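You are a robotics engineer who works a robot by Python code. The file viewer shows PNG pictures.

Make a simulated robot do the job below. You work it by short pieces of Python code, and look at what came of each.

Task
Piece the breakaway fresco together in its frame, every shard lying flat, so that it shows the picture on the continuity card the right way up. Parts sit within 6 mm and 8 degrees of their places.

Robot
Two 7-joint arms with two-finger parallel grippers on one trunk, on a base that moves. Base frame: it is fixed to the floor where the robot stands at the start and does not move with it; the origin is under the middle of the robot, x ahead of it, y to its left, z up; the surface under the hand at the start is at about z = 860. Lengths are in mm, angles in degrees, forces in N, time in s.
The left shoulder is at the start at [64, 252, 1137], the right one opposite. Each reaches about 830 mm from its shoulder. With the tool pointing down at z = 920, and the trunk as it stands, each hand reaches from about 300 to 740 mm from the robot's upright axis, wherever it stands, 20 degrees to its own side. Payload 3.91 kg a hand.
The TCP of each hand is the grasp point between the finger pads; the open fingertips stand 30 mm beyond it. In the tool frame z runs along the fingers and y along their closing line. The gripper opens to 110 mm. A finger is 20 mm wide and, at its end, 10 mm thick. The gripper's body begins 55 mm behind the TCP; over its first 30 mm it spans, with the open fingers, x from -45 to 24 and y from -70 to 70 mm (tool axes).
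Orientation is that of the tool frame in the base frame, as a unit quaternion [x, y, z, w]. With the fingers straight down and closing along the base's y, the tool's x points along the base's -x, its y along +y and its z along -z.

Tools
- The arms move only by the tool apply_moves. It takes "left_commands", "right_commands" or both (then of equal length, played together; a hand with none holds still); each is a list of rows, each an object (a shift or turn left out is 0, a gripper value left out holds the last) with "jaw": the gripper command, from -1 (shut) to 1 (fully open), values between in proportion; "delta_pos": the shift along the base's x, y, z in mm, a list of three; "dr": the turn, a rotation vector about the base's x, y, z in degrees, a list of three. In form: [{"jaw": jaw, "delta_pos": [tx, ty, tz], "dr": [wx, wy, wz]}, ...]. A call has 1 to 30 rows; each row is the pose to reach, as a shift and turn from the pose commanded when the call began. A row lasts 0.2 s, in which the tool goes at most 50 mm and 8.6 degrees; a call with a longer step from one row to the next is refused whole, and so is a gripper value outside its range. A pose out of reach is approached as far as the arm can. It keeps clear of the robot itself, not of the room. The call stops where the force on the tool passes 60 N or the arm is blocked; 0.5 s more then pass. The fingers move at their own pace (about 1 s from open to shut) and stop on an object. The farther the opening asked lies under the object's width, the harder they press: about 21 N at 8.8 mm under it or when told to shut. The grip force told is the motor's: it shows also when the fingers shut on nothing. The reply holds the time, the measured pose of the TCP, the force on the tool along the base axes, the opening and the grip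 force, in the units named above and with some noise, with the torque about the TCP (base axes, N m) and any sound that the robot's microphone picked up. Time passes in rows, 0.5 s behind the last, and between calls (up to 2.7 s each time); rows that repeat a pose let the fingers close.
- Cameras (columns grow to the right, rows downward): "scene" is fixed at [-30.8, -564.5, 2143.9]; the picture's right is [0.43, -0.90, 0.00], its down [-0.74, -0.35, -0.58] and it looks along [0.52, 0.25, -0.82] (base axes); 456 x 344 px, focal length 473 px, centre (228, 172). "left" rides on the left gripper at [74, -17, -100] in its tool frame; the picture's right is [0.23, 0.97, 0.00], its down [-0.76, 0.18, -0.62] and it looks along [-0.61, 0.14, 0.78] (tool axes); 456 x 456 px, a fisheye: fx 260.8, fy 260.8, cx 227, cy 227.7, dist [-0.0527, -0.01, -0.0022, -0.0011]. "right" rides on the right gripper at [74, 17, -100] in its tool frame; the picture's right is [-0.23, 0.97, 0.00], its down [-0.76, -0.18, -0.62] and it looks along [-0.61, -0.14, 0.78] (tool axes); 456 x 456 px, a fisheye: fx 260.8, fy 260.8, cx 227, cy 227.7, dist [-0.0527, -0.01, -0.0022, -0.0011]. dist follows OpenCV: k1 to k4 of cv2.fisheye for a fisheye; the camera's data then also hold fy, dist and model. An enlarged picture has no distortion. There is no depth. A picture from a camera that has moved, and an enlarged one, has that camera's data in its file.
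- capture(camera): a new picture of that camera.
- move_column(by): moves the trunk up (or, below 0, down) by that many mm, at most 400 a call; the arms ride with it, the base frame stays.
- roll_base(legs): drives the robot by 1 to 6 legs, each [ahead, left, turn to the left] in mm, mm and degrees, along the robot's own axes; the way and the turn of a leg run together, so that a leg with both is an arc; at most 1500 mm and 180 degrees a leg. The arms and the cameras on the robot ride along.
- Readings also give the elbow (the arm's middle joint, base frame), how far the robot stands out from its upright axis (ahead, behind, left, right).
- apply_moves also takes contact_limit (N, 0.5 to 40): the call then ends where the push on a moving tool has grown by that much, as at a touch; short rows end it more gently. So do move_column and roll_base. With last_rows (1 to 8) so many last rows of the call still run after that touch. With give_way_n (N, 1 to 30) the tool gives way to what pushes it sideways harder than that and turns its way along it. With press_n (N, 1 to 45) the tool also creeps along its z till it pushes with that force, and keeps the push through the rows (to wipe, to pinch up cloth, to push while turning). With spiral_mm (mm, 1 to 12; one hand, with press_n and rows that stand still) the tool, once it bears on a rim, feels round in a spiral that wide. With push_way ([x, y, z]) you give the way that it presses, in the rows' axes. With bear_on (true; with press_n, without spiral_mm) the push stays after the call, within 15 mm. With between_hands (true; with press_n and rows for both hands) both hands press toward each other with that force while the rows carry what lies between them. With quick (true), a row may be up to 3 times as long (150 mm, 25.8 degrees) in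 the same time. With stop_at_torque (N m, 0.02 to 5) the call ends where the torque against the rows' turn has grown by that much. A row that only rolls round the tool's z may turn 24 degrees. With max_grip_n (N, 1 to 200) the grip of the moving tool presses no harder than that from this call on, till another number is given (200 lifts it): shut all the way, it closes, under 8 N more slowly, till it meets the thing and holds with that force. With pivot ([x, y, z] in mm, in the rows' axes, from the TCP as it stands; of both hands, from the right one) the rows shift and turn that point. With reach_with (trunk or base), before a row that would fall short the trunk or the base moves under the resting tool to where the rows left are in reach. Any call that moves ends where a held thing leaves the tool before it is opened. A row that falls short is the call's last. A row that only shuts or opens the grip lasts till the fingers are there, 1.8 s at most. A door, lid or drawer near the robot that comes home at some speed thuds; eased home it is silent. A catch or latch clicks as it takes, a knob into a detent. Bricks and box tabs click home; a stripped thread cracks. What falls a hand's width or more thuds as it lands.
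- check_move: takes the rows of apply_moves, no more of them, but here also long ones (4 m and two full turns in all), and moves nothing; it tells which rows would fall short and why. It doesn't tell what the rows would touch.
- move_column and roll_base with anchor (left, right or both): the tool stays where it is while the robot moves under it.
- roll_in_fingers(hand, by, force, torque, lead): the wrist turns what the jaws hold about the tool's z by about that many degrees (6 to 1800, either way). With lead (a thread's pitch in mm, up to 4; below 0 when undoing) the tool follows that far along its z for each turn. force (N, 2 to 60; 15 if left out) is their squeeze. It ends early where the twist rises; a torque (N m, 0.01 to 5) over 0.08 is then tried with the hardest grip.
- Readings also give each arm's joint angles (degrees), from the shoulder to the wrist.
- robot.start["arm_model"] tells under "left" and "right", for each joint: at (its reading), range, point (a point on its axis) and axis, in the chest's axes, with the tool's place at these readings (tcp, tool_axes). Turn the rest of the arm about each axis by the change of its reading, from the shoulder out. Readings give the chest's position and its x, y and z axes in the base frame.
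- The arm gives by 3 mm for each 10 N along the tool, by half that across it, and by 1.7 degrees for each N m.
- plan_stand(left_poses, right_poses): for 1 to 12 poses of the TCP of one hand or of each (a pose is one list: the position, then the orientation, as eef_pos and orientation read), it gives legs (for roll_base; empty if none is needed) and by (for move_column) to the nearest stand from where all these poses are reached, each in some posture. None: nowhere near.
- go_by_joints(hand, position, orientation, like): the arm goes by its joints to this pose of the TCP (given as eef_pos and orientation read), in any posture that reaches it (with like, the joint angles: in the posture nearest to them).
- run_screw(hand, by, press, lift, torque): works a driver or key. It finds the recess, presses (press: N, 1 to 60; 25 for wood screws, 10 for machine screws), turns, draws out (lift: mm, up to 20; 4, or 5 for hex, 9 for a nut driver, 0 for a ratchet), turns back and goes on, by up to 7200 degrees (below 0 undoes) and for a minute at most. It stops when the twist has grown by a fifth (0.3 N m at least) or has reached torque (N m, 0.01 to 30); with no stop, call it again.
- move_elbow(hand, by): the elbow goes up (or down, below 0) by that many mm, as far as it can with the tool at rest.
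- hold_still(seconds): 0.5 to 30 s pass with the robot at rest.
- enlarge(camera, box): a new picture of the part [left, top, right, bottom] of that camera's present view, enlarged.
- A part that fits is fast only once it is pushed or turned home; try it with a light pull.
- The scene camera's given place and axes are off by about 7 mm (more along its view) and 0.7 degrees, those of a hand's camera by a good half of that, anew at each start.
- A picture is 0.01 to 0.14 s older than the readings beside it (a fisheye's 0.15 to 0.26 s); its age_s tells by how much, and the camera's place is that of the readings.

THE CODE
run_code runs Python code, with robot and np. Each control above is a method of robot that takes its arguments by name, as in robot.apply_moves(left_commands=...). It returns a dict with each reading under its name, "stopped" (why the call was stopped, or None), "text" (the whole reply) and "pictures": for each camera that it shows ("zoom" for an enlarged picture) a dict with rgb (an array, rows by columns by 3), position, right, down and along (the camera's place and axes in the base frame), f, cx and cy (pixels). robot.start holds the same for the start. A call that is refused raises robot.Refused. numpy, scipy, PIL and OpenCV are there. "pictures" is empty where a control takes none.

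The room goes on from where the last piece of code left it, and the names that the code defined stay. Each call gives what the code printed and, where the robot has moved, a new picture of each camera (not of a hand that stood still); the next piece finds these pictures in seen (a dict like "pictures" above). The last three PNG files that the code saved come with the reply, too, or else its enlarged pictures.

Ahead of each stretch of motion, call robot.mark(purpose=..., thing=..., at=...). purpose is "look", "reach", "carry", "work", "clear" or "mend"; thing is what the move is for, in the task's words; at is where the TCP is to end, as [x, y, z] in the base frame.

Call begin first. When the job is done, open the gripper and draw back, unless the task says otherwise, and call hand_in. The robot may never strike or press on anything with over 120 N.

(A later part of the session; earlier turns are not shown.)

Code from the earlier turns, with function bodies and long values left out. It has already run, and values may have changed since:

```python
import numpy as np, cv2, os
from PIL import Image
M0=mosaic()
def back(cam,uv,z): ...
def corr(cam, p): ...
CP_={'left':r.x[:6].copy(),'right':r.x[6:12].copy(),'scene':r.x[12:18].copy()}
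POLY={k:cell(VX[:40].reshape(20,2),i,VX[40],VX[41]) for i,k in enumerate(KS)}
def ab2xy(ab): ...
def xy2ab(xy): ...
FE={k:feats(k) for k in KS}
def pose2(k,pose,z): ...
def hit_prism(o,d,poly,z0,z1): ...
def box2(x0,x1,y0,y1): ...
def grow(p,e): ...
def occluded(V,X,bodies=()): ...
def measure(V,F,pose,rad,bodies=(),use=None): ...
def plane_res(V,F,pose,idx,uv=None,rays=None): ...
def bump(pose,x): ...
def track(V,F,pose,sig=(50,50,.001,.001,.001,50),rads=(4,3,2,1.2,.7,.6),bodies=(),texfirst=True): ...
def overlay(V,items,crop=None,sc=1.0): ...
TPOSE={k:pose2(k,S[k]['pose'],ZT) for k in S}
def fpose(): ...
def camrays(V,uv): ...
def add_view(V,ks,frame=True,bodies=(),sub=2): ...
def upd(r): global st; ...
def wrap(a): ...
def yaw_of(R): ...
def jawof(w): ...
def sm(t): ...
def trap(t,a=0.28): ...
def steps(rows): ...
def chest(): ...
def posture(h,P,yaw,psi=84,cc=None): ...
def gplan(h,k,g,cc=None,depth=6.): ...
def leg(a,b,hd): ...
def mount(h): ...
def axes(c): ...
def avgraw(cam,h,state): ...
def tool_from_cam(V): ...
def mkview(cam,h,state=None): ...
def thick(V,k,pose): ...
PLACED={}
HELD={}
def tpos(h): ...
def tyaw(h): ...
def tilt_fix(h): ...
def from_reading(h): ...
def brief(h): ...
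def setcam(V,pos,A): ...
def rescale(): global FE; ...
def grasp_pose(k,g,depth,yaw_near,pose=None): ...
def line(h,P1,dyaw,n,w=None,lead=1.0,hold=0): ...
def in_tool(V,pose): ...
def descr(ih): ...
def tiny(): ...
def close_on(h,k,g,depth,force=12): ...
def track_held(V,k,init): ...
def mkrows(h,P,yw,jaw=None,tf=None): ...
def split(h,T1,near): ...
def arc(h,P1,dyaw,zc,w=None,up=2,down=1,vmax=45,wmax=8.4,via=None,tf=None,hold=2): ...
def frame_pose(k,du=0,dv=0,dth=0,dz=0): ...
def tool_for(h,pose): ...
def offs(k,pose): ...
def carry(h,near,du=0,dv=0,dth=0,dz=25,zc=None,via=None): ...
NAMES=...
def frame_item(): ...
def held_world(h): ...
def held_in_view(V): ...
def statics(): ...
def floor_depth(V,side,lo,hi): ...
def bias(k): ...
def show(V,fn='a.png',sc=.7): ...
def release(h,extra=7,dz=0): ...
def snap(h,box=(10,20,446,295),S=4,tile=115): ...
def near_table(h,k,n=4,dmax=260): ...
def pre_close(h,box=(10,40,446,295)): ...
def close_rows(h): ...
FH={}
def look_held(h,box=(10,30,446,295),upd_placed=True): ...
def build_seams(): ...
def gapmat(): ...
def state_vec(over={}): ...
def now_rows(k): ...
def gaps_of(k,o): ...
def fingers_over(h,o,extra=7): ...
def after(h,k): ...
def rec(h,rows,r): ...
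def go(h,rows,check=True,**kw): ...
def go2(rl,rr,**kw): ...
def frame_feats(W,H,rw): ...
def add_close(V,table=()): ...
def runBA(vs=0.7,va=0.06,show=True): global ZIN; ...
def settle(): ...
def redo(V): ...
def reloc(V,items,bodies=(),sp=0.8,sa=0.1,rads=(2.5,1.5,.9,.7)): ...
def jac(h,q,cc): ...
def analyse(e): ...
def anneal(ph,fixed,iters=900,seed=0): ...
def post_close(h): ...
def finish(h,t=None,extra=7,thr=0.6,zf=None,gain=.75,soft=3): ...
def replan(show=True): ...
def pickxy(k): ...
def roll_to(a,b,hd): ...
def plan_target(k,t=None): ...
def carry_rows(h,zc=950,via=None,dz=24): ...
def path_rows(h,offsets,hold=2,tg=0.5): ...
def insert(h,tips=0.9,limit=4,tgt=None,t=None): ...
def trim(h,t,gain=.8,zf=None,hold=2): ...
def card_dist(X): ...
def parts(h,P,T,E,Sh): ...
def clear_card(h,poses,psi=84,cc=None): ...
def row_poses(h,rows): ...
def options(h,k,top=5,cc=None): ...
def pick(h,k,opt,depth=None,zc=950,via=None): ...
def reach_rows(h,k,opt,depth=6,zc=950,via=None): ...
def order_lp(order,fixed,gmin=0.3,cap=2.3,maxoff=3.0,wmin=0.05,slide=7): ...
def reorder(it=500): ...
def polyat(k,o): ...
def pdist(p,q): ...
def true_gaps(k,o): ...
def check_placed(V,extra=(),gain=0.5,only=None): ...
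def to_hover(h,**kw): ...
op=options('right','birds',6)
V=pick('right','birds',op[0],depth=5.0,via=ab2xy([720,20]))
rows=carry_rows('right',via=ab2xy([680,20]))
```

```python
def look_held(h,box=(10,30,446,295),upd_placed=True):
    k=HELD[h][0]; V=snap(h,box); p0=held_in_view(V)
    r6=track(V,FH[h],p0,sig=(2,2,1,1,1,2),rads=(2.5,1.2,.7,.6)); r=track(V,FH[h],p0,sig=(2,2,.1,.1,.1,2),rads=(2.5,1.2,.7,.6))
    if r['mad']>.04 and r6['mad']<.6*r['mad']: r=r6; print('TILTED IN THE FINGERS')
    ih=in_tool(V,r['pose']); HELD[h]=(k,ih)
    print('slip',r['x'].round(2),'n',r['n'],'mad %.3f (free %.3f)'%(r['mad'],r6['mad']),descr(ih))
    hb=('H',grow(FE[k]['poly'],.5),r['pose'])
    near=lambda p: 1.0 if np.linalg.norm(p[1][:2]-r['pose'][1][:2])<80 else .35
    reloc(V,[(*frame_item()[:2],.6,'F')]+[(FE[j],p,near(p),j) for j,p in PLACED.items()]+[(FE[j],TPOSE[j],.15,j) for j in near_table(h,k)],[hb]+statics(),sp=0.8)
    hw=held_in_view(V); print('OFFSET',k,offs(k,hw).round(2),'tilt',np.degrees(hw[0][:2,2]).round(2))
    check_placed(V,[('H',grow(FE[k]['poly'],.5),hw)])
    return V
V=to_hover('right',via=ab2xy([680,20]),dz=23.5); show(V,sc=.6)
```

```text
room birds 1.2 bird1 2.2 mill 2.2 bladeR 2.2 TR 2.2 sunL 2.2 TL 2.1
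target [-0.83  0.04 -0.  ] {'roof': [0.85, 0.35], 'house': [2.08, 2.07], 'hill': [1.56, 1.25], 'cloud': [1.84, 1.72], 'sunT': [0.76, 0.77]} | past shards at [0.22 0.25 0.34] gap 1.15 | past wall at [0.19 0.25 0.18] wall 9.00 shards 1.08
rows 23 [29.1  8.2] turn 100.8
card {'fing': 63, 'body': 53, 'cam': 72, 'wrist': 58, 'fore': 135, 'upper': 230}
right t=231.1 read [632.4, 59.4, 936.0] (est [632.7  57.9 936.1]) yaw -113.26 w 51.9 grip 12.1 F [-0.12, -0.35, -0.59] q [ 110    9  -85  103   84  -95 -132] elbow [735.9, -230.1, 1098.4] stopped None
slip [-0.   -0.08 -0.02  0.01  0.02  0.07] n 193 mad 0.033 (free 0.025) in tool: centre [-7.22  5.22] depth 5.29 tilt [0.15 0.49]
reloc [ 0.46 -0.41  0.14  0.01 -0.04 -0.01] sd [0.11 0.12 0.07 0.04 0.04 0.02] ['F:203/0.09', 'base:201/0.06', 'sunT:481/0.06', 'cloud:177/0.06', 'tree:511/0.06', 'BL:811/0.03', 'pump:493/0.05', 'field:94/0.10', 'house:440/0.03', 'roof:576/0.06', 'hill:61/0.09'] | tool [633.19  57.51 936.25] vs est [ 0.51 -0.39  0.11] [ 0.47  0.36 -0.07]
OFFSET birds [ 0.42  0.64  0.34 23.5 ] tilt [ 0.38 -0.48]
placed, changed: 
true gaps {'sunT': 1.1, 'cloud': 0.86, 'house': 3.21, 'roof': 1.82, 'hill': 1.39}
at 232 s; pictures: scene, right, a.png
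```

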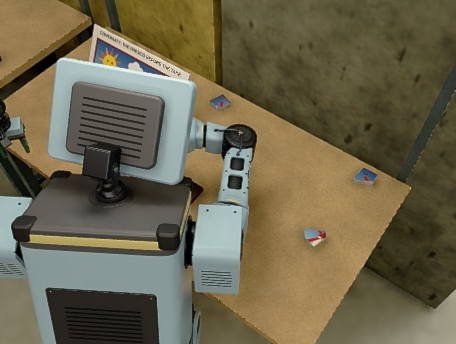

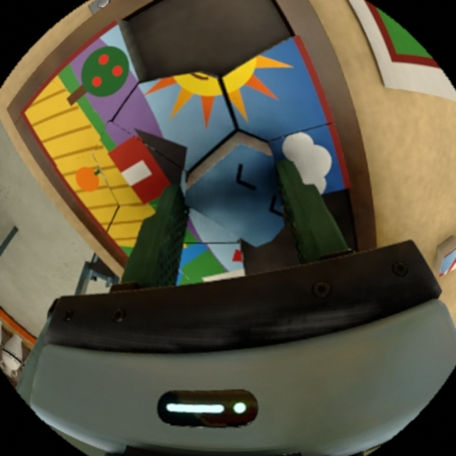

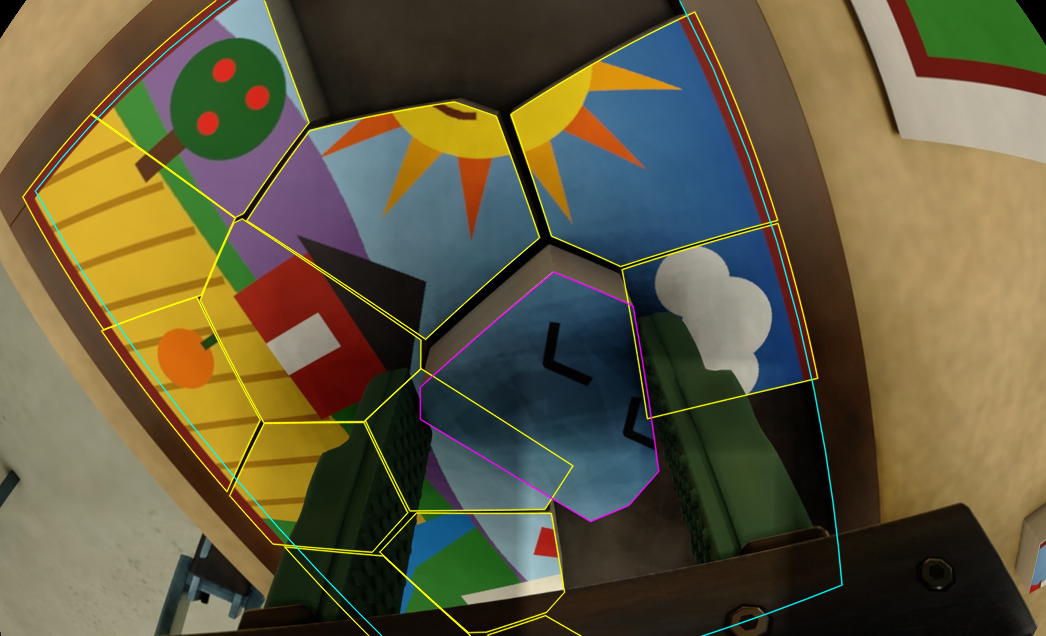

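```python
t,e,e2,wl=plan_target('birds',(-0.9,0.1,0.1))
e=np.array([0.3,0.35,0.34])
V=insert('right',tgt=(t,e,e2,wl),limit=3); tiny()
```

```text
room birds 1.2 bird1 2.2 mill 2.2 bladeR 2.2 TR 2.2 sunL 2.2 TL 2.1
target [-0.9  0.1  0.1] {'roof': [0.75, 0.31], 'house': [2.09, 2.1], 'hill': [1.61, 1.39], 'cloud': [1.76, 1.73], 'sunT': [0.65, 0.69]} | past shards at [0.25 0.26 0.35] gap 1.14 | past wall at [0.21 0.25 0.23] wall 9.00 shards 1.10
fingers over {'roof', 'hill', 'house', 'cloud'} final dz 6.2
right t=233.8 read [632.4, 59.4, 918.1] (est [632.8  59.1 918.9]) yaw -113.67 w 51.9 grip 12.0 F [-0.54, 0.24, -0.55] q [ 108    9  -86  103   82  -94 -131] elbow [734.9, -229.0, 1093.4] stopped None
slip [ 0.   -0.02 -0.03  0.01  0.01  0.  ] n 193 mad 0.038 (free 0.028) in tool: centre [-7.24  5.23] depth 5.26 tilt [0.15 0.51]
reloc [-0.74 -0.38  0.17  0.07 -0.   -0.05] sd [0.1  0.11 0.06 0.04 0.04 0.02] ['F:168/0.11', 'base:85/0.10', 'sunT:461/0.05', 'cloud:166/0.06', 'tree:509/0.05', 'BL:801/0.03', 'pump:493/0.04', 'field:74/0.13', 'house:403/0.04', 'roof:529/0.06', 'hill:83/0.07'] | tool [632.    58.89 918.95] vs est [-0.79 -0.23  0.1 ] [-0.25  0.   -0.25]
OFFSET birds [-0.47 -0.74 -0.14  6.26] tilt [ 0.21 -0.  ]
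placed, changed: 
{'roof': [1.02, 0.41], 'house': [1.62, 1.59], 'hill': [0.77, 0.32], 'cloud': [2.59, 2.39], 'sunT': [1.59, 1.54]} F [-0.24, 0.48, -0.39]
right cmd [ -0.4   1.6 -17.4] [-0.24 -0.19 -0.24] err [-0.79 -0.23  0.1  -0.25  0.   -0.25] 
   dq read [-1.5 -0.5 -1.5 -0.6 -1.8  0.8  0.4] 
   dq err  [ 0.04 -0.14 -0.03 -0.04  0.14 -0.21  0.36] null [ 0.51  0.03 -0.52 -0.    0.4   0.54  0.08]
at 234 s; pictures: scene, right, n.png
```

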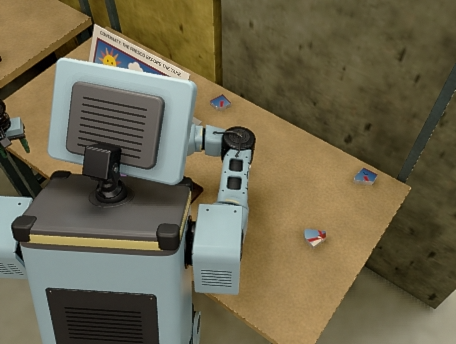

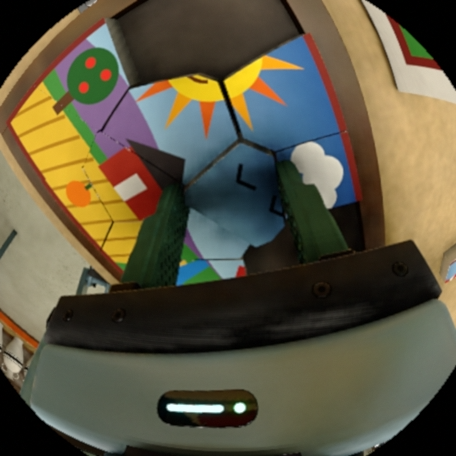

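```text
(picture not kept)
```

```python
V=finish('right',thr=1.2)
replan(); op=options('right','bird1',8)
Sc=corr(M0,CP_['scene'])
Image.fromarray(M0['rgb'][0:2064:2,1200:2736:2]).save('a.png')
print([xy2ab(back(Sc,np.array(p,float),0)[:2]).round(0) for p in ((900+1290,400+1195),(2500,1790))], xy2ab(back(Sc,np.array([900+1567,400+724.]),860)[:2]))
```

```text
right t=235.4 read [632.5, 59.4, 918.1] (est [632.   58.9 919. ]) yaw -113.67 w 57.9 grip 0.1 F [-0.05, 0.42, -0.17] q [ 108    9  -86  103   82  -94 -131] elbow [734.9, -229.0, 1093.4] stopped None
expected [-0.47 -0.74 -0.14]
reloc [ 0.11 -0.21  0.04  0.1  -0.01 -0.05] sd [0.1  0.12 0.07 0.04 0.04 0.02] ['F:162/0.09', 'base:93/0.08', 'sunT:481/0.05', 'cloud:160/0.06', 'tree:510/0.05', 'BL:800/0.03', 'pump:493/0.04', 'field:48/0.15', 'house:397/0.03', 'roof:574/0.06', 'hill:169/0.29'] | tool [632.08  58.89 918.88] vs est [ 0.08  0.   -0.07] [ 0.05 -0.01 -0.  ]
RESTS birds [-0.66 -1.27  0.07] mad 0.043 | free fit dz -0.16 tilt [0.46 0.03]
placed, changed: hill [-1.92 -0.89  0.44] d[ 0.25 -0.3   0.25]
{'roof': [0.61, 0.2], 'house': [1.04, 1.05], 'hill': [0.49, 0.15], 'cloud': [3.08, 3.04], 'sunT': [1.86, 1.88]}
room bird1 2.2 mill 2.2 bladeR 2.2 TR 2.2 sunL 2.2 TL 2.1
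0 c8.2 dir 171 w56 al0 mg5.5 off2.1 ['cloud'] yaw -18 d -2 q7 -131->18->131
1 c9.0 dir 171 w56 al0 mg4.5 off2.1 ['cloud'] yaw -18 d -2 q7 -131->21->133
2 c10.2 dir 119 w55 al0 mg5.3 off5.3 ['cloud'] yaw 109 d -2 q7 -131->-106->3
3 c13.1 dir 171 w56 al0 mg4.5 off2.1 ['cloud'] yaw 162 d -2 q7 -131->-159->-47
4 c13.6 dir 171 w56 al0 mg5.5 off2.1 ['cloud'] yaw 162 d -2 q7 -131->-162->-49
5 c17.7 dir 3 w56 al11 mg1.0 off0.2 ['cloud'] yaw -7 d -2 q7 -131->5->118
6 c17.9 dir 171 w56 al11 mg1.0 off0.3 ['cloud'] yaw -18 d -2 q7 -131->17->130
7 c24.6 dir 171 w56 al11 mg1.0 off0.3 ['cloud'] yaw 162 d -2 q7 -131->-163->-50
[array([1243., -526.]), array([1239., -796.])] [1116.8814 -535.1456]
at 235 s; pictures: scene, right, a.png
```

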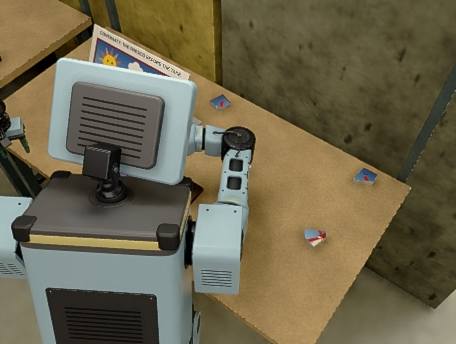

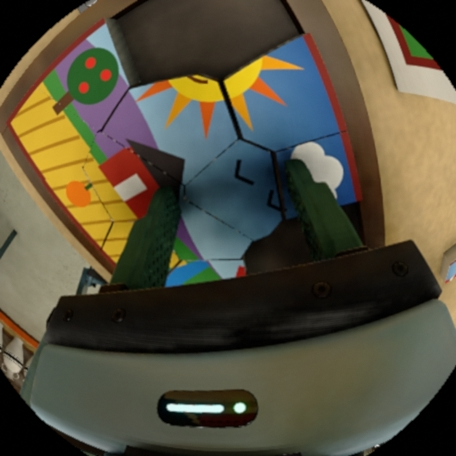

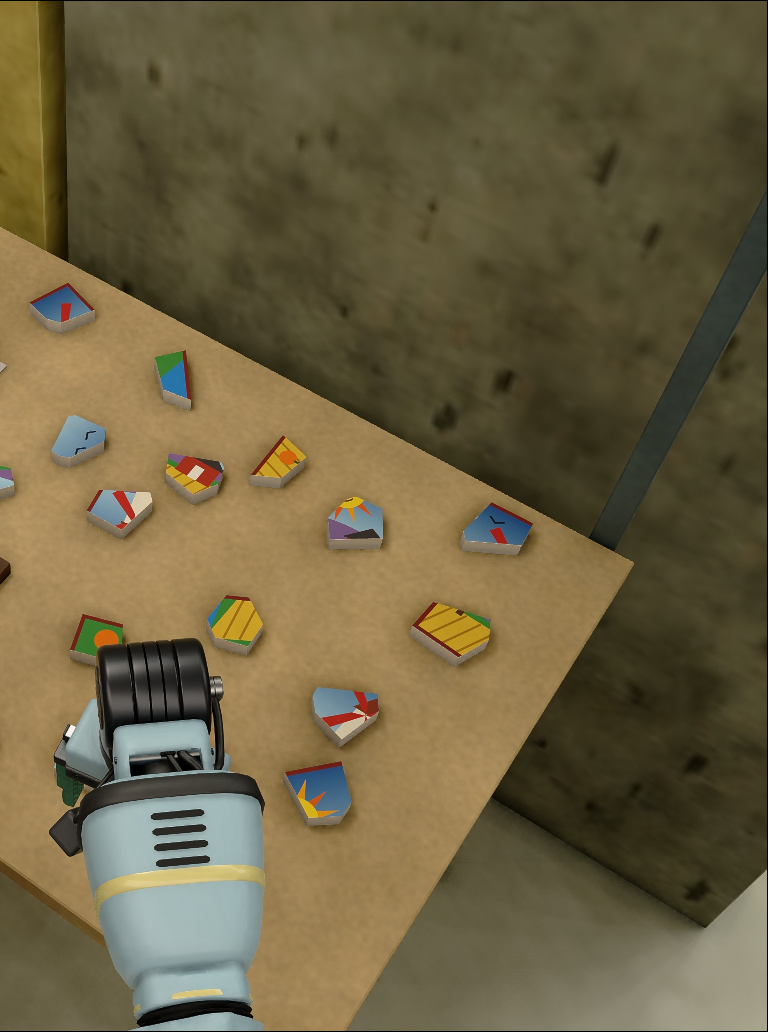

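```python
check_placed(V)
V=pick('right','bird1',op[0],depth=5.0,via=ab2xy([700,-60]))
V=to_hover('right',via=ab2xy([760,-40])); show(V,sc=.5)
```

```text
placed, changed: hill [-1.86 -0.97  0.51] d[ 0.14 -0.17  0.15]
rows 30 [50.  15.3] turn -265
card {'fing': 68, 'body': 106, 'cam': 94, 'wrist': 161, 'fore': 160, 'upper': 228}
NOT RUN: right hand would fall short: row 18, 19, 20, 21, 22, 23, 24, 25, 26, 27, 28, 29 (row 18: joint 7 at its end (1 is at the shoulder); short by 27.0 mm and 185.0 degrees; another posture of the arm reaches the last pose; with reach_with the robot looks for a place from which the rows are in reach)
Traceback (most recent call last):
  File "code100", line 3, in <module>
    V=pick('right','bird1',op[0],depth=5.0,via=ab2xy([700,-60]))
  File "code81", line 19, in pick
    r=go(h,rows)
  File "code49", line 11, in go
    if 'every row is in reach' not in t: print('NOT RUN:',t); raise RuntimeError('reach')
                                                              ^^^^^^^^^^^^^^^^^^^^^^^^^^^
RuntimeError: reach
at 235 s; pictures: scene
```

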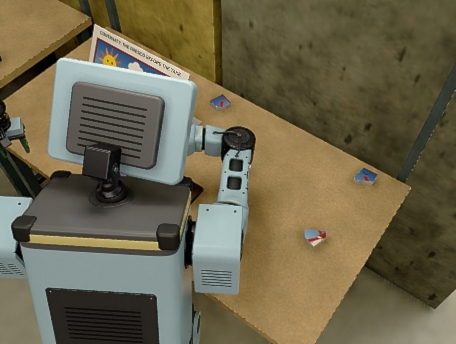

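```python
V=pick('right','bird1',op[3],depth=5.0,via=ab2xy([740,-20]))
V=to_hover('right',via=ab2xy([760,-40])); show(V,sc=.5)
```

```text
rows 29 [52.3  5.1] turn -85
card {'fing': 68, 'body': 106, 'cam': 80, 'wrist': 144, 'fore': 160, 'upper': 228}
right t=241.2 read [953.4, -593.2, 904.7] (est [ 952.3 -594.2  905. ]) yaw 162.17 w 70.9 grip 0.1 F [0.4, -0.2, 0.2] q [ 103   74  -79   55   88  -87 -159] elbow [643.9, -579.8, 1115.7] stopped None
right t=243.0 read [953.4, -593.2, 904.8] (est [ 952.3 -594.2  905. ]) yaw 161.70 w 55.8 grip 12.3 F [-0.01, -0.07, -0.09] q [ 103   74  -78   55   87  -87 -159] elbow [645.2, -579.4, 1114.0] stopped None
held bird1 z -0.19 [-0.09  0.04  0.09] moved [-0.51 -0.24] 0.24 n 369 mad 0.078 inl 0.98 in tool: centre [ 6.82 -3.61] depth 4.81 tilt [0.08 0.4 ] w 55.8 of 56.4
   outline {0: 0.01, 1: -0.18, 2: 0.08, 3: -0.1, 4: 0.02, 5: 0.03}
room bird1 2.2 mill 2.2 bladeR 2.2 TR 2.2 sunL 2.2 TL 2.1
target [-0.59  0.14 -0.  ] {'wall+0+1': [0.48, 0.48], 'cloud': [0.75, 0.64], 'birds': [2.07, 2.05]} | past shards at [ 1.54 -1.4   0.01] gap 2.95 | past wall at [ 0.68 -1.62 -0.  ] wall 2.24 shards 2.11
rows 27 [52.5  0.1] turn -1.8
card {'fing': 82, 'body': 110, 'cam': 117, 'wrist': 148, 'fore': 171, 'upper': 291}
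right t=248.5 read [656.5, -16.3, 936.8] (est [656.1 -16.9 937.2]) yaw 159.96 w 55.8 grip 12.1 F [0.12, -0.27, -1.04] q [108  22 -83 115  84 -96 -47] elbow [748.9, -307.5, 1097.4] stopped None
slip [0.07 0.   0.01 0.01 0.01 0.02] n 248 mad 0.023 (free 0.016) in tool: centre [ 6.88 -3.63] depth 4.82 tilt [0.09 0.4 ]
reloc [ 0.48  0.22 -0.23 -0.03 -0.06 -0.04] sd [0.17 0.13 0.13 0.03 0.06 0.03] ['F:453/0.10', 'edgeR:28/0.18', 'base:218/0.06', 'sunT:409/0.07', 'cloud:160/0.03', 'roof:43/0.09', 'hill:111/0.23', 'birds:33/0.07'] | tool [656.7  -16.65 936.88] vs est [ 0.62  0.22 -0.32] [ 0.21 -0.01  0.07]
OFFSET bird1 [ 1.09 -0.79  0.1  23.7 ] tilt [ 0.   -0.22]
placed, changed: 
true gaps {'cloud': 2.48, 'birds': 2.95}
at 249 s; pictures: scene, right, a.png
```

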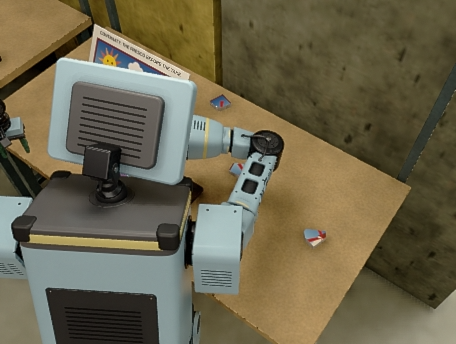

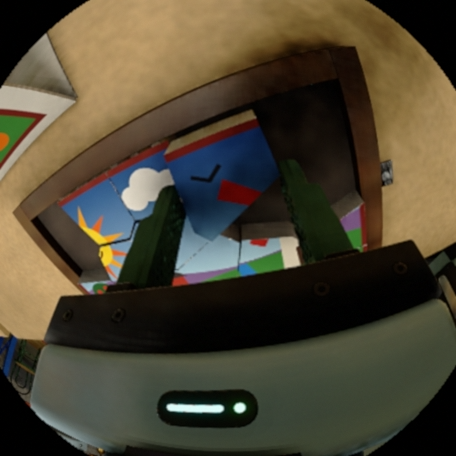

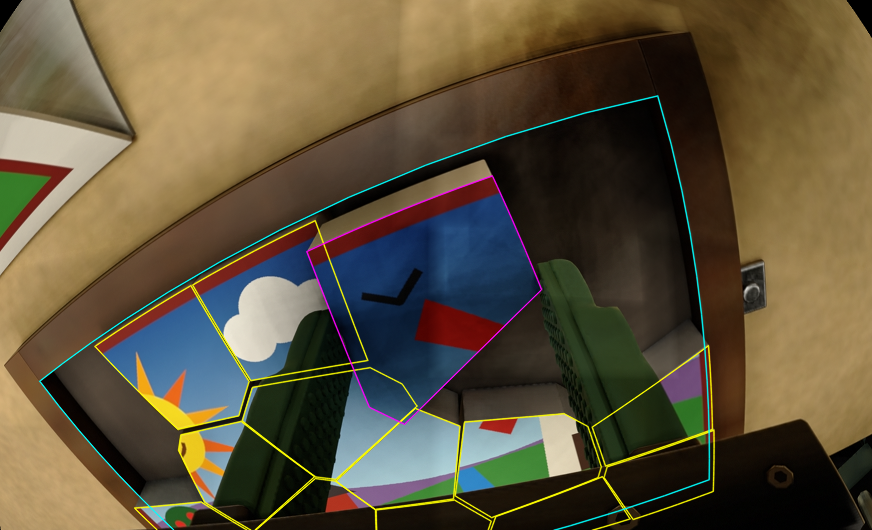

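```python
V=insert('right',t=(-.95,.4,0)); tiny()
```

```text
room bird1 2.2 mill 2.2 bladeR 2.2 TR 2.2 sunL 2.2 TL 2.1
target [-0.95  0.4   0.  ] {'wall+0+1': [0.22, 0.22], 'cloud': [0.33, 0.24], 'birds': [1.92, 1.9]} | past shards at [ 1.5  -1.36  0.01] gap 2.93 | past wall at [ 0.56 -1.59 -0.  ] wall 2.21 shards 2.03
fingers over {'cloud'} final dz 5.7
right t=251.8 read [657.9, -15.6, 919.2] (est [658.3 -14.8 918.9]) yaw 159.96 w 55.8 grip 11.4 F [-0.15, 0.07, -0.76] q [107  22 -85 114  82 -95 -47] elbow [746.6, -307.4, 1085.9] stopped None
slip [ 0.02 -0.01 -0.    0.01  0.   -0.01] n 248 mad 0.018 (free 0.017) in tool: centre [ 6.9  -3.63] depth 4.82 tilt [0.1  0.41]
reloc [-0.03 -0.36  0.63 -0.08 -0.04 -0.02] sd [0.17 0.13 0.13 0.03 0.07 0.04] ['F:398/0.10', 'base:63/0.08', 'sunT:402/0.06', 'cloud:149/0.02', 'roof:11/0.20', 'hill:60/0.30', 'birds:49/0.10'] | tool [658.31 -15.23 919.43] vs est [ 0.06 -0.47  0.53] [0.14 0.08 0.11]
OFFSET bird1 [-0.61  0.5   0.1   6.24] tilt [ 0.09 -0.25]
placed, changed: 
{'wall+0+1': [0.07, 0.15], 'cloud': [0.57, 0.6], 'birds': [2.26, 2.27]} F [-0.44, 0.13, -0.66]
right cmd [  1.6   1.9 -18. ] [-0.11 -0.   -0.1 ] err [ 0.06 -0.47  0.53  0.14  0.08  0.11] 
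   dq read [-1.6 -0.1 -1.4 -0.7 -2.2  1.3 -0.7] 
   dq err  [-0.    0.17  0.1   0.13  0.07  0.08 -0.15] null [ 0.54  0.05 -0.57 -0.    0.31  0.53  0.07]
at 252 s; pictures: scene, right, n.png
```

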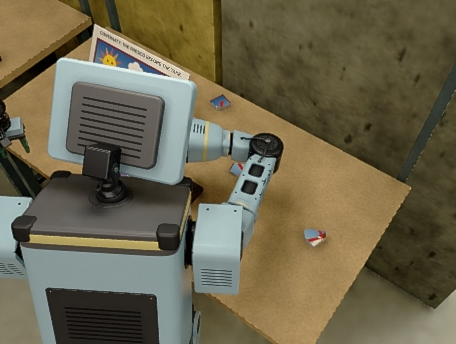

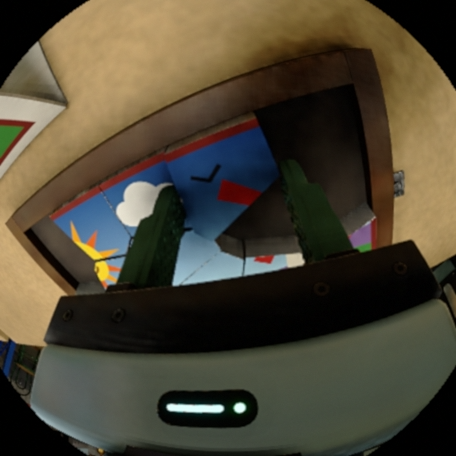

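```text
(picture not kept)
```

```python
V=finish('right',thr=.9,zf=5.8)
replan(); op=options('right','mill',8); tiny()
```

```text
right t=253.7 read [657.8, -15.5, 919.0] (est [658.3 -15.2 919.4]) yaw 159.96 w 63.3 grip 0.1 F [-0.08, -0.04, -0.2] q [107  22 -85 114  82 -95 -47] elbow [749.1, -311.1, 1086.3] stopped None
expected [-0.61  0.5   0.1 ]
reloc [-0.06  0.28 -0.1  -0.1  -0.06 -0.04] sd [0.16 0.11 0.11 0.03 0.06 0.03] ['F:392/0.09', 'base:63/0.06', 'sunT:384/0.05', 'cloud:193/0.03', 'hill:59/0.30', 'birds:70/0.11'] | tool [658.38 -15.09 919.19] vs est [ 0.07  0.14 -0.23] [-0.11 -0.06 -0.  ]
RESTS bird1 [ 0.03  0.6  -0.02] mad 0.051 | free fit dz 0.24 tilt [0.66 0.19]
placed, changed: 
{'wall+0+1': [0.04, 0.02], 'cloud': [1.18, 1.13], 'birds': [2.83, 2.81]}
room mill 2.2 bladeR 2.2 TR 1.5 sunL 2.2 TL 2.1
0 c6.7 dir 119 w56 al0 mg7.2 off2.1 ['base', 'bird1', 'edgeR'] yaw 108 d -0 q7 -47->-74->14
1 c10.6 dir 164 w57 al0 mg5.7 off5.2 ['bird1', 'birds', 'hill'] yaw 153 d -0 q7 -47->-117->-32
2 c10.6 dir 164 w57 al0 mg6.7 off5.2 ['bird1', 'birds'] yaw 153 d -0 q7 -47->-117->-32
3 c10.6 dir 164 w57 al0 mg7.7 off5.2 ['bird1', 'birds', 'cloud'] yaw 153 d -0 q7 -47->-117->-32
4 c11.0 dir 164 w57 al0 mg7.7 off5.2 ['bird1', 'birds', 'cloud'] yaw -27 d -0 q7 -47->63->148
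5 c11.0 dir 164 w57 al0 mg6.7 off5.2 ['bird1', 'birds'] yaw -27 d -0 q7 -47->63->148
6 c11.0 dir 164 w57 al0 mg5.7 off5.2 ['bird1', 'birds', 'hill'] yaw -27 d -0 q7 -47->63->148
7 c13.5 dir 74 w64 al0 mg5.2 off8.5 ['base', 'bird1'] yaw 63 d -0 q7 -47->-31->57
at 254 s; pictures: scene, right, n.png
```

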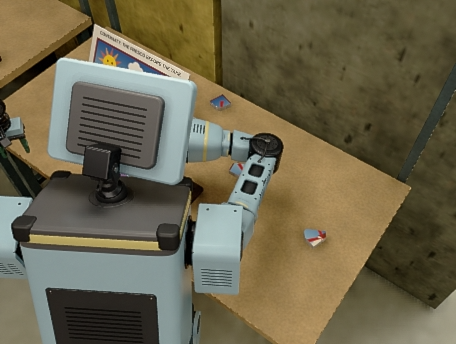

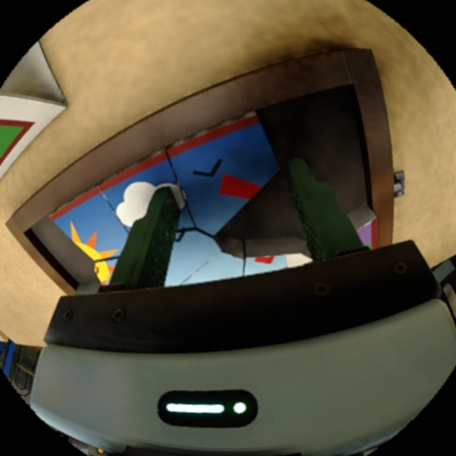

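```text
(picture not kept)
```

```python
V=pick('right','mill',op[0],depth=5.2,via=ab2xy([820,-100]))
V=to_hover('right',via=ab2xy([820,-90])); show(V,sc=.5)
```

```text
rows 23 [42.2  4.3] turn -52
card {'fing': 73, 'body': 107, 'cam': 110, 'wrist': 140, 'fore': 164, 'upper': 292}
right t=258.2 read [670.8, -512.3, 902.8] (est [ 670.  -512.9  904.8]) yaw 107.98 w 69.3 grip 0.1 F [0.5, -0.2, 0.2] q [101 118 -90 133  86 -76 -71] elbow [415.1, -664.7, 1172.3] stopped None
right t=260.0 read [671.3, -512.1, 902.9] (est [ 670.  -512.9  904.8]) yaw 107.98 w 54.8 grip 11.7 F [-0.03, -0.01, 0.1] q [101 118 -89 133  86 -76 -71] elbow [415.1, -664.7, 1172.3] stopped None
held mill z 0.78 [0.14 0.05 0.02] moved [-0.02  0.09] -0.02 n 455 mad 0.060 inl 1.00 in tool: centre [ 4.2  -6.93] depth 5.86 tilt [0.56 0.14] w 54.8 of 55.6
   outline {0: 0.01, 1: -0.16, 2: -0.05, 3: -0.02, 4: 0.05, 5: -0.03, 6: -0.09}
room mill 2.2 bladeR 2.2 TR 1.5 sunL 2.2 TL 2.1
target [-0.46  0.22 -0.  ] {'bird1': [1.33, 1.31], 'birds': [1.5, 1.52], 'hill': [2.98, 3.15], 'base': [0.84, 0.35]} | past shards at [ 3.18  1.05 -0.03] gap 2.16 | past wall at [ 2.93  1.   -0.01] wall 9.00 shards 2.04
rows 23 [42.5  0. ] turn -0.3
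card {'fing': 99, 'body': 126, 'cam': 220, 'wrist': 175, 'fore': 200, 'upper': 279}
right t=264.7 read [613.2, -20.6, 936.0] (est [613.3 -20.6 936.1]) yaw 107.41 w 54.8 grip 12.1 F [-0.07, 0.54, -0.68] q [107  20 -83 121  84 -98  14] elbow [750.0, -295.0, 1089.6] stopped None
slip [-0.   -0.01  0.01  0.01 -0.01 -0.01] n 364 mad 0.017 (free 0.013) in tool: centre [ 4.21 -6.92] depth 5.87 tilt [0.57 0.15]
reloc [ 0.13 -0.1   0.4  -0.03 -0.03 -0.03] sd [0.16 0.14 0.09 0.05 0.05 0.03] ['F:317/0.06', 'BR:417/0.10', 'edgeR:281/0.07', 'base:124/0.04', 'cloud:55/0.02', 'river:119/0.08', 'field:80/0.09', 'hill:190/0.06', 'birds:88/0.04', 'bird1:254/0.04'] | tool [613.53 -20.72 936.46] vs est [ 0.22 -0.14  0.36] [ 0.56 -0.16 -0.27]
OFFSET mill [ 3.07  1.31 -0.31 24.38] tilt [-0.16 -0.57]
placed, changed: BR [ 0.08  0.13 -0.04] d[-0.01 -0.06 -0.3 ]; river [ 0.23  2.09 -0.96] d[ 0.14 -0.06  0.2 ]; hill [-1.81 -0.98  0.55] d[ 0.19 -0.04  0.17]
true gaps {'base': 2.5, 'birds': 5.08, 'bird1': 1.92}
at 265 s; pictures: scene, right, a.png
```

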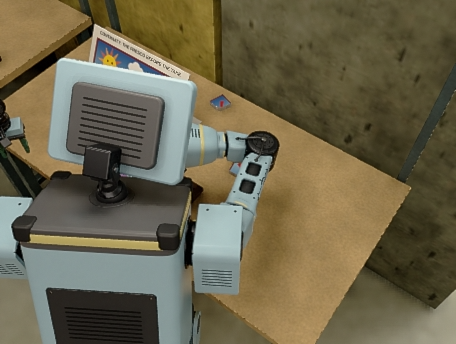

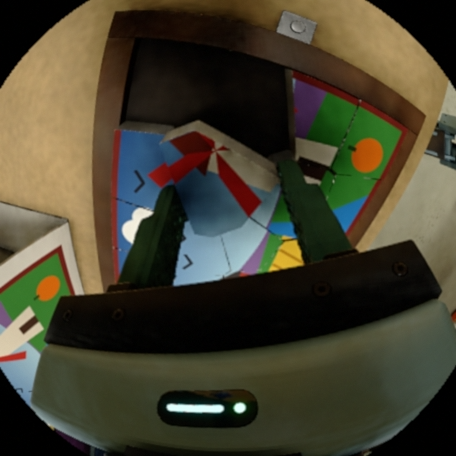

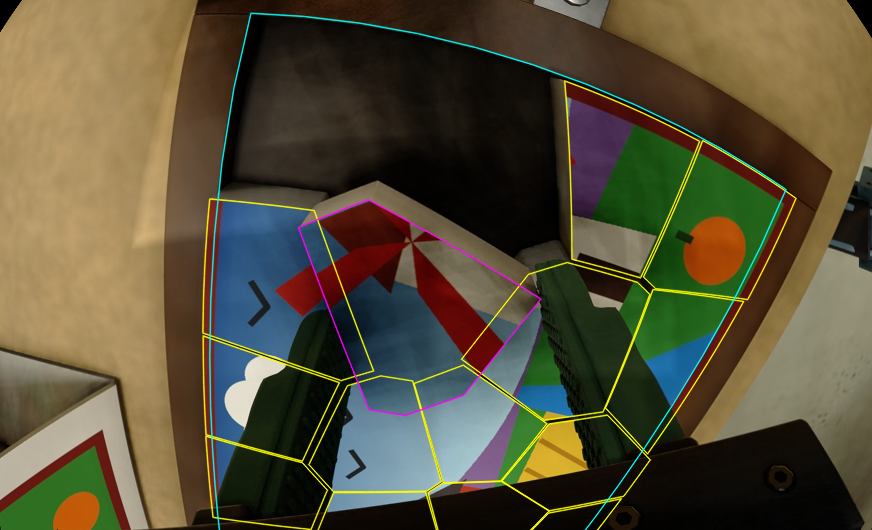

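```python
import inspect
print(NAMES)
print({k:np.round(offs(k,p),2).tolist() for k,p in PLACED.items()})
```

```text
{'BR': 'bottom right corner shard', 'edgeR': 'right edge shard with the green hill', 'base': 'shard with the foot of the windmill', 'tree': 'shard with the tree', 'sunT': 'top shard with the sun rays', 'cloud': 'shard with the cloud', 'river': 'shard with the river', 'field': 'shard with the field by the river', 'bladeR': 'right edge shard with a sail', 'mill': 'shard with the windmill hub', 'hill': 'shard with hills and sky', 'pump': 'shard with the pumpkin in the field', 'BL': 'bottom left corner shard', 'house': 'shard with the house', 'birds': 'shard with two birds', 'bird1': 'top shard with one bird', 'roof': 'shard with roof and sun', 'sunL': 'left shard with the sun', 'TR': 'top right corner shard', 'TL': 'top left corner shard'}
{'BR': [0.08, 0.13, -0.04, 0.0], 'edgeR': [-0.73, -0.19, 0.07, 0.0], 'base': [-1.2, 1.02, -0.75, 0.0], 'sunT': [0.39, 0.57, 0.03, 0.0], 'cloud': [0.07, 0.47, 0.04, 0.0], 'tree': [-0.52, -0.25, -0.05, 0.0], 'BL': [-0.57, 0.77, 0.12, 0.0], 'pump': [-2.06, -0.23, 0.11, 0.0], 'river': [0.23, 2.09, -0.96, 0.0], 'field': [-1.53, -0.47, -0.17, 0.0], 'house': [-0.68, -1.06, 0.07, 0.0], 'roof': [0.17, -1.31, 0.61, 0.0], 'hill': [-1.81, -0.98, 0.55, 0.0], 'birds': [-0.66, -1.27, 0.07, 0.0], 'bird1': [0.03, 0.59, -0.03, 0.0]}
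at 265 s; pictures: none, as the robot has not moved
```

```python
V=insert('right', t=(-0.8,0.3,0))
print(true_gaps('mill',offs('mill',held_world('right'))))
```

```text
room mill 2.2 bladeR 2.2 TR 1.5 sunL 2.2 TL 2.1
target [-0.8  0.3  0. ] {'bird1': [1.1, 1.06], 'birds': [1.17, 1.18], 'hill': [2.73, 2.91], 'base': [0.83, 0.34]} | past shards at [ 3.13  1.05 -0.03] gap 2.14 | past wall at [ 2.86  1.   -0.01] wall 9.00 shards 2.02
fingers over {'bird1', 'edgeR', 'base'} final dz 6.8
right t=267.4 read [613.8, -15.0, 920.2] (est [613.4 -16.5 918.9]) yaw 107.73 w 54.8 grip 11.9 F [0.47, -0.26, -0.79] q [106  19 -86 120  82 -96  14] elbow [746.5, -293.1, 1083.1] stopped None
slip [-0.01 -0.01  0.01  0.01 -0.01 -0.  ] n 364 mad 0.013 (free 0.013) in tool: centre [ 4.22 -6.91] depth 5.88 tilt [0.57 0.16]
reloc [ 0.04  0.3   0.46 -0.05  0.03 -0.05] sd [0.15 0.14 0.09 0.06 0.04 0.03] ['F:279/0.07', 'BR:417/0.08', 'edgeR:274/0.08', 'base:160/0.13', 'cloud:92/0.04', 'river:116/0.10', 'hill:122/0.08', 'birds:47/0.05', 'bird1:270/0.05'] | tool [613.4  -16.3  919.26] vs est [0.05 0.23 0.4 ] [-0.07  0.08  0.04]
OFFSET mill [-1.11  0.28  0.04  7.17] tilt [-0.01 -0.23]
placed, changed: base [-1.22  0.97 -0.62] d[-0.04 -0.12  0.26]; hill [-1.76 -1.    0.65] d[ 0.14 -0.06  0.28]
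{'bird1': [0.98, 0.9], 'birds': [0.86, 0.86], 'hill': [2.45, 2.64], 'base': [0.77, 0.33]} F [-0.03, 0.23, -0.81]
right cmd [ -0.2   4.2 -17.6] [-0.29  0.08  0.31] err [ 0.05  0.23  0.4  -0.07  0.08  0.04] 
   dq read [-1.  -0.7 -2.5 -1.4 -1.9  1.7 -0.9] 
   dq err  [ 0.03 -0.05  0.05 -0.11  0.15 -0.05 -0.1 ] null [ 0.56  0.04 -0.53 -0.    0.29  0.56  0.08]
{'base': 0.33, 'hill': 2.45, 'birds': 0.86, 'bird1': 0.9}
at 268 s; pictures: scene, right, 1280_zoom.png, 1281_zoom.png, 1282_zoom.png
```

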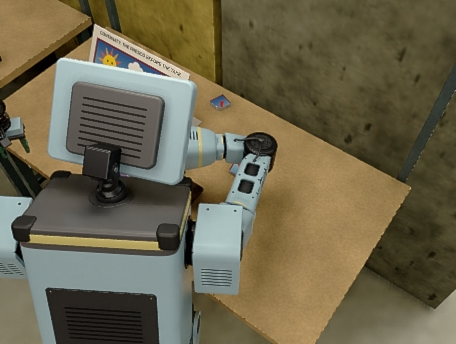

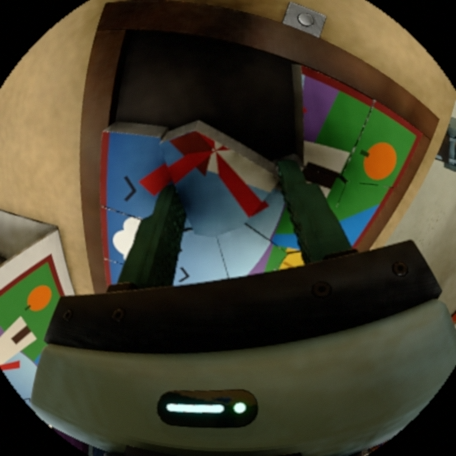

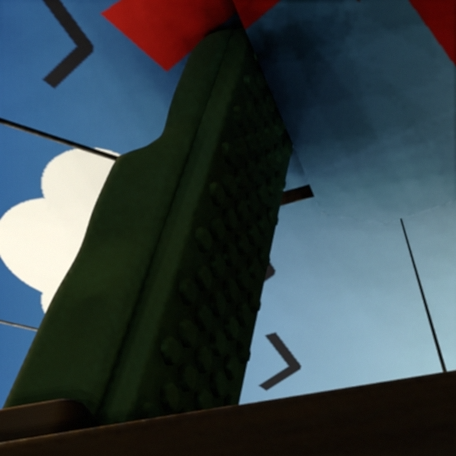

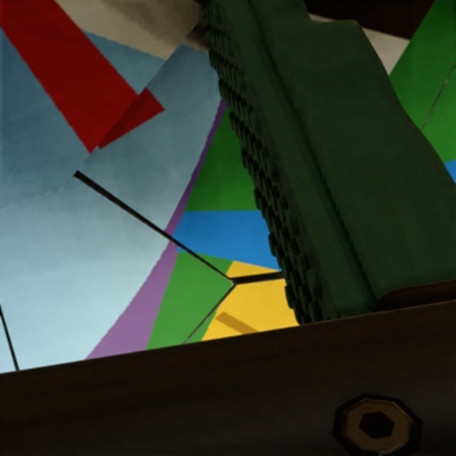

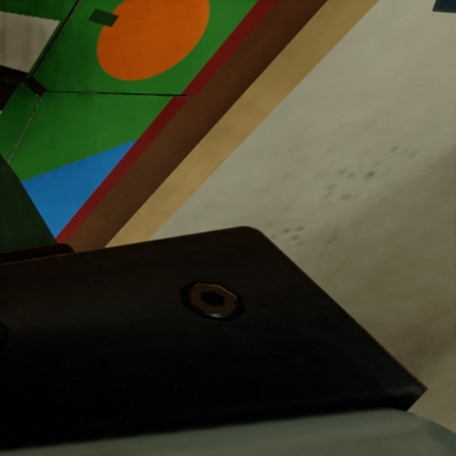

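```python
V=finish('right',thr=.9)
op=options('right','bladeR',6)
tiny()
```

```text
right t=269.2 read [613.7, -15.1, 920.1] (est [613.4 -16.3 919.3]) yaw 107.73 w 60.8 grip 0.1 F [0.02, -0.11, -0.31] q [106  19 -86 120  82 -96  14] elbow [746.5, -293.1, 1083.1] stopped None
expected [-1.11  0.28  0.04]
reloc [ 0.08  0.   -0.06 -0.03  0.05 -0.03] sd [0.15 0.14 0.08 0.06 0.04 0.03] ['F:277/0.07', 'BR:417/0.08', 'edgeR:265/0.07', 'base:228/0.08', 'cloud:52/0.03', 'river:104/0.11', 'field:13/0.07', 'hill:146/0.07', 'birds:93/0.06', 'bird1:302/0.05'] | tool [613.44 -16.35 919.16] vs est [ 0.04 -0.04 -0.1 ] [0.02 0.01 0.03]
RESTS mill [ 1.09 -0.98  0.26] mad 0.068 | free fit dz 0.03 tilt [ 0.19 -0.22]
placed, changed: hill [-1.73 -1.03  0.71] d[ 0.08 -0.09  0.19]
{'bird1': [3.24, 2.94], 'birds': [2.99, 2.96], 'hill': [3.36, 3.51], 'base': [0.31, -0.27]}
0 c9.0 dir 164 w55 al0 mg5.9 off1.4 ['edgeR', 'mill'] yaw -17 d 170 q7 14->94->-28
1 c10.5 dir 164 w55 al0 mg5.9 off1.4 ['edgeR', 'mill'] yaw 163 d -190 q7 14->-86->152
2 c12.8 dir 112 w53 al0 mg5.5 off4.2 ['edgeR', 'mill'] yaw -69 d 170 q7 14->145->23
3 c16.2 dir 112 w53 al0 mg5.5 off4.2 ['edgeR', 'mill'] yaw 111 d 170 q7 14->-35->-157
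4 c22.5 dir 0 w54 al16 mg0.7 off0.5 ['mill'] yaw -1 d 170 q7 14->78->-46
5 c22.6 dir 164 w54 al16 mg0.7 off0.4 ['mill'] yaw -17 d 170 q7 14->95->-30
at 269 s; pictures: scene, right, n.png
```

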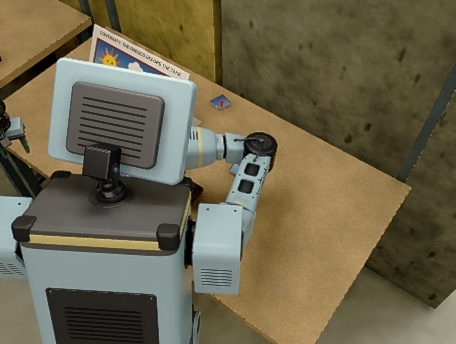

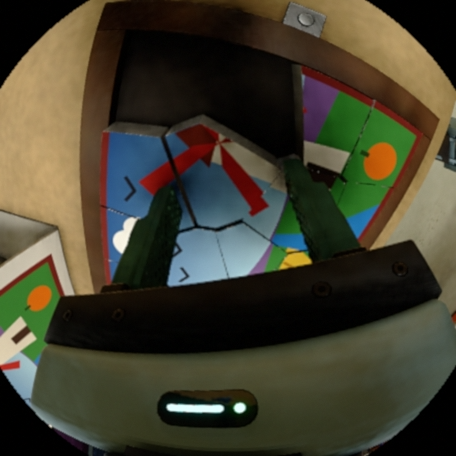

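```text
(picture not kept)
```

```python
r_=plan_target('bladeR',None); print(r_)
for k in ['bladeR','TR','mill','sunL','TL']: print(k,np.round(POLY[k],1).tolist())
```

```text
room bladeR 0.4 TR 1.2 sunL 2.2 TL 2.1
target [ 0.57 -0.09 -0.  ] {'wall+1+0': [0.05, 0.05], 'mill': [0.58, 0.35], 'edgeR': [0.8, 0.69], 'base': [2.16, 2.02]} | past shards at [3.24 2.62 0.05] gap 2.17 | past wall at [-0.14 -0.74  0.27] wall 0.71 shards -0.02
(array([ 0.57  , -0.0897, -0.    ]), array([3.2406, 2.6234, 0.0462]), array([-0.1372, -0.7352,  0.273 ]), np.True_)
bladeR [[139.0, 1.5], [139.0, 33.7], [93.5, 40.1], [78.9, -9.6], [86.3, -19.5]]
TR [[139.0, 35.0], [139.0, 91.5], [80.6, 91.5], [82.3, 57.4], [93.4, 41.3]]
mill [[92.3, 40.6], [81.5, 56.4], [28.7, 27.5], [29.4, 16.3], [41.5, 1.4], [77.8, -9.0]]
sunL [[-139.0, 53.7], [-139.0, 9.6], [-92.3, 1.6], [-80.5, 33.5]]
TL [[-81.1, 91.5], [-139.0, 91.5], [-139.0, 55.0], [-79.8, 34.6], [-72.3, 41.1]]
at 269 s; pictures: none, as the robot has not moved
```

```python
V=pick('right','bladeR',op[0],depth=5.0)
tiny()
```

```text
rows 27 [17.8  8.3] turn -125
card {'fing': 91, 'body': 114, 'cam': 182, 'wrist': 144, 'fore': 194, 'upper': 278}
right t=274.5 read [807.6, -201.3, 904.2] (est [ 808.  -201.3  905. ]) yaw -17.02 w 68.1 grip 0.1 F [0.0, -0.6, -0.2] q [100  55 -77 111  82 -92  93] elbow [705.5, -492.9, 1084.2] stopped None
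right t=276.3 read [807.5, -201.3, 904.2] (est [ 808.  -201.3  905. ]) yaw -17.02 w 53.8 grip 12.3 F [0.13, -0.06, 0.07] q [100  55 -77 111  82 -92  93] elbow [705.5, -492.9, 1084.2] stopped None
held bladeR z 0.05 [-0.01 -0.09 -0.05] moved [0.2  0.02] 0.07 n 397 mad 0.078 inl 0.86 in tool: centre [-2.6  -4.15] depth 5.06 tilt [0.62 0.31] w 53.8 of 54.6
   outline {0: -0.0, 1: 0.08, 2: -0.32, 3: -0.0, 4: 0.06, 5: -0.01}
at 276 s; pictures: scene, right, n.png
```

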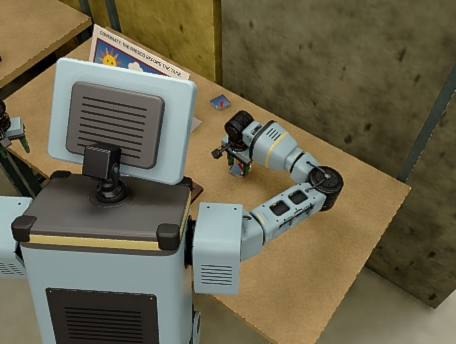

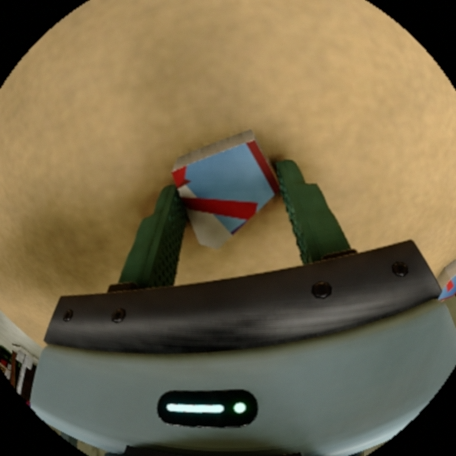

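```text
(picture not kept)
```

```python
V=to_hover('right')
tiny()
```

```text
room bladeR 0.4 TR 1.2 sunL 2.2 TL 2.1
target [ 0.57 -0.09 -0.  ] {'wall+1+0': [0.05, 0.05], 'mill': [0.58, 0.35], 'edgeR': [0.8, 0.69], 'base': [2.16, 2.02]} | past shards at [3.24 2.62 0.05] gap 2.17 | past wall at [-0.14 -0.74  0.27] wall 0.71 shards -0.02
rows 30 [14.   9.8] turn 169.6
card {'fing': 123, 'body': 131, 'cam': 183, 'wrist': 156, 'fore': 221, 'upper': 320}
right t=282.4 read [604.2, -70.3, 937.6] (est [604.  -71.2 937. ]) yaw 152.23 w 53.8 grip 12.2 F [-0.15, 0.11, -0.86] q [107  27 -83 131  85 -98 -28] elbow [748.9, -334.5, 1088.7] stopped None
slip [ 0.02 -0.   -0.01 -0.    0.01  0.01] n 295 mad 0.011 (free 0.010) in tool: centre [-2.58 -4.16] depth 5.04 tilt [0.62 0.3 ]
reloc [-0.13  0.79 -0.15 -0.14  0.    0.01] sd [0.17 0.08 0.12 0.03 0.05 0.03] ['F:276/0.11', 'BR:148/0.13', 'edgeR:109/0.06', 'base:134/0.12', 'sunT:481/0.10', 'cloud:339/0.06', 'tree:84/0.13', 'river:36/0.24', 'roof:354/0.10', 'birds:249/0.11', 'bird1:399/0.06', 'mill:158/0.04'] | tool [603.81 -70.68 936.71] vs est [-0.14  0.54 -0.26] [ 0.26  0.25 -0.24]
OFFSET bladeR [ 2.64  2.29 -0.18 23.74] tilt [ 0.26 -0.25]
placed, changed: sunT [0.39 0.57 0.06] d[-0.03  0.01  0.22]
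true gaps {'edgeR': 2.08, 'base': 5.12, 'mill': 1.57}
at 283 s; pictures: scene, right, n.png
```

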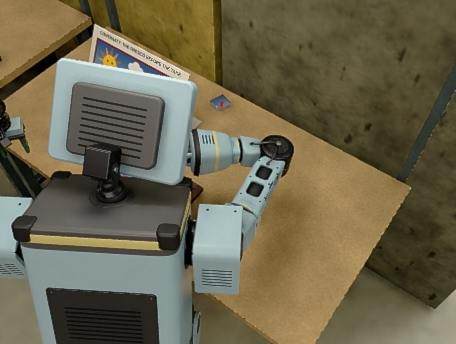

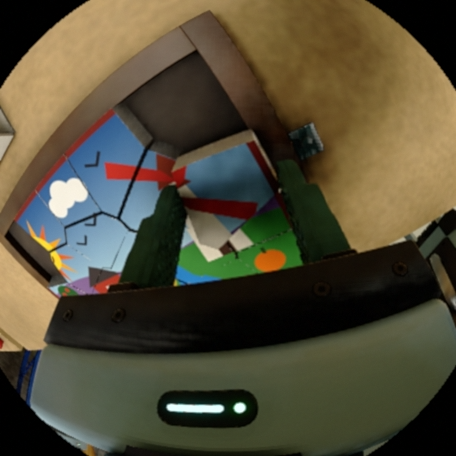

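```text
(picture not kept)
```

```python
A_=lambda *a:np.array(a,float)
V=insert('right',tgt=(A_(-0.8,-0.5,0),A_(3.1,2.5,0),A_(-1.2,-0.2,0),True))
print(true_gaps('bladeR',offs('bladeR',held_world('right'))))
tiny()
```

```text
fingers over {'edgeR', 'mill'} final dz 5.9
right t=285.7 read [601.9, -66.6, 919.3] (est [601.6 -66.7 918.9]) yaw 152.23 w 53.8 grip 12.2 F [0.24, 0.3, -0.36] q [106  27 -85 130  82 -97 -28] elbow [750.8, -334.8, 1079.1] stopped None
slip [-0.01 -0.01 -0.01 -0.01  0.01 -0.  ] n 295 mad 0.016 (free 0.015) in tool: centre [-2.58 -4.15] depth 5.03 tilt [0.63 0.29]
reloc [ 0.06 -0.09  0.46 -0.06  0.03  0.01] sd [0.17 0.07 0.11 0.03 0.05 0.03] ['F:236/0.13', 'BR:51/0.10', 'edgeR:145/0.06', 'base:110/0.07', 'sunT:421/0.09', 'cloud:339/0.05', 'roof:315/0.09', 'birds:245/0.09', 'bird1:399/0.05', 'mill:126/0.49'] | tool [601.63 -66.86 919.37] vs est [-0.   -0.21  0.44] [ 0.13  0.08 -0.21]
OFFSET bladeR [-0.68 -0.57 -0.21  6.39] tilt [ 0.22 -0.24]
placed, changed: sunT [0.38 0.57 0.09] d[-0.02  0.02  0.19]; mill [ 0.65 -0.9   0.09] d[-0.95  0.18 -0.39]
{'wall+1+0': [1.34, 1.23], 'mill': [-0.04, -0.31], 'edgeR': [0.94, 0.57], 'base': [0.82, 0.73]} F [0.19, 0.05, -0.66]
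right cmd [ -2.2   4.  -17.8] [-0.12 -0.13  0.18] err [-0.   -0.21  0.44  0.13  0.08 -0.21] 
   dq read [-1.8 -0.6 -1.9 -0.6 -3.   0.9  0. ] 
   dq err  [-0.02  0.12  0.11  0.08  0.05  0.07  0.16] null [ 0.58  0.05 -0.55 -0.    0.22  0.55  0.08]
{'edgeR': 0.58, 'base': 0.74, 'mill': -0.3}
at 286 s; pictures: scene, right, n.png
```

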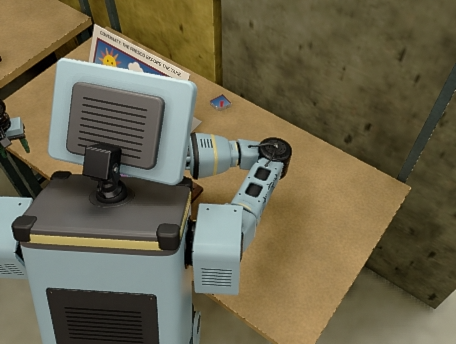

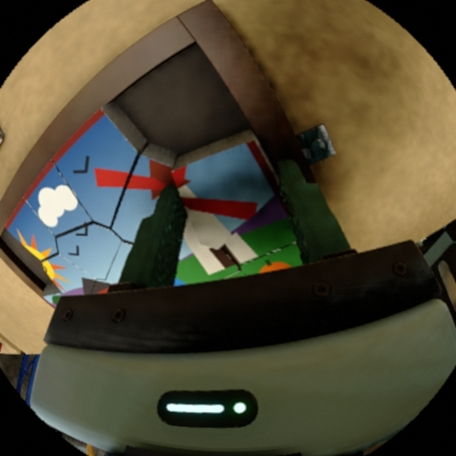

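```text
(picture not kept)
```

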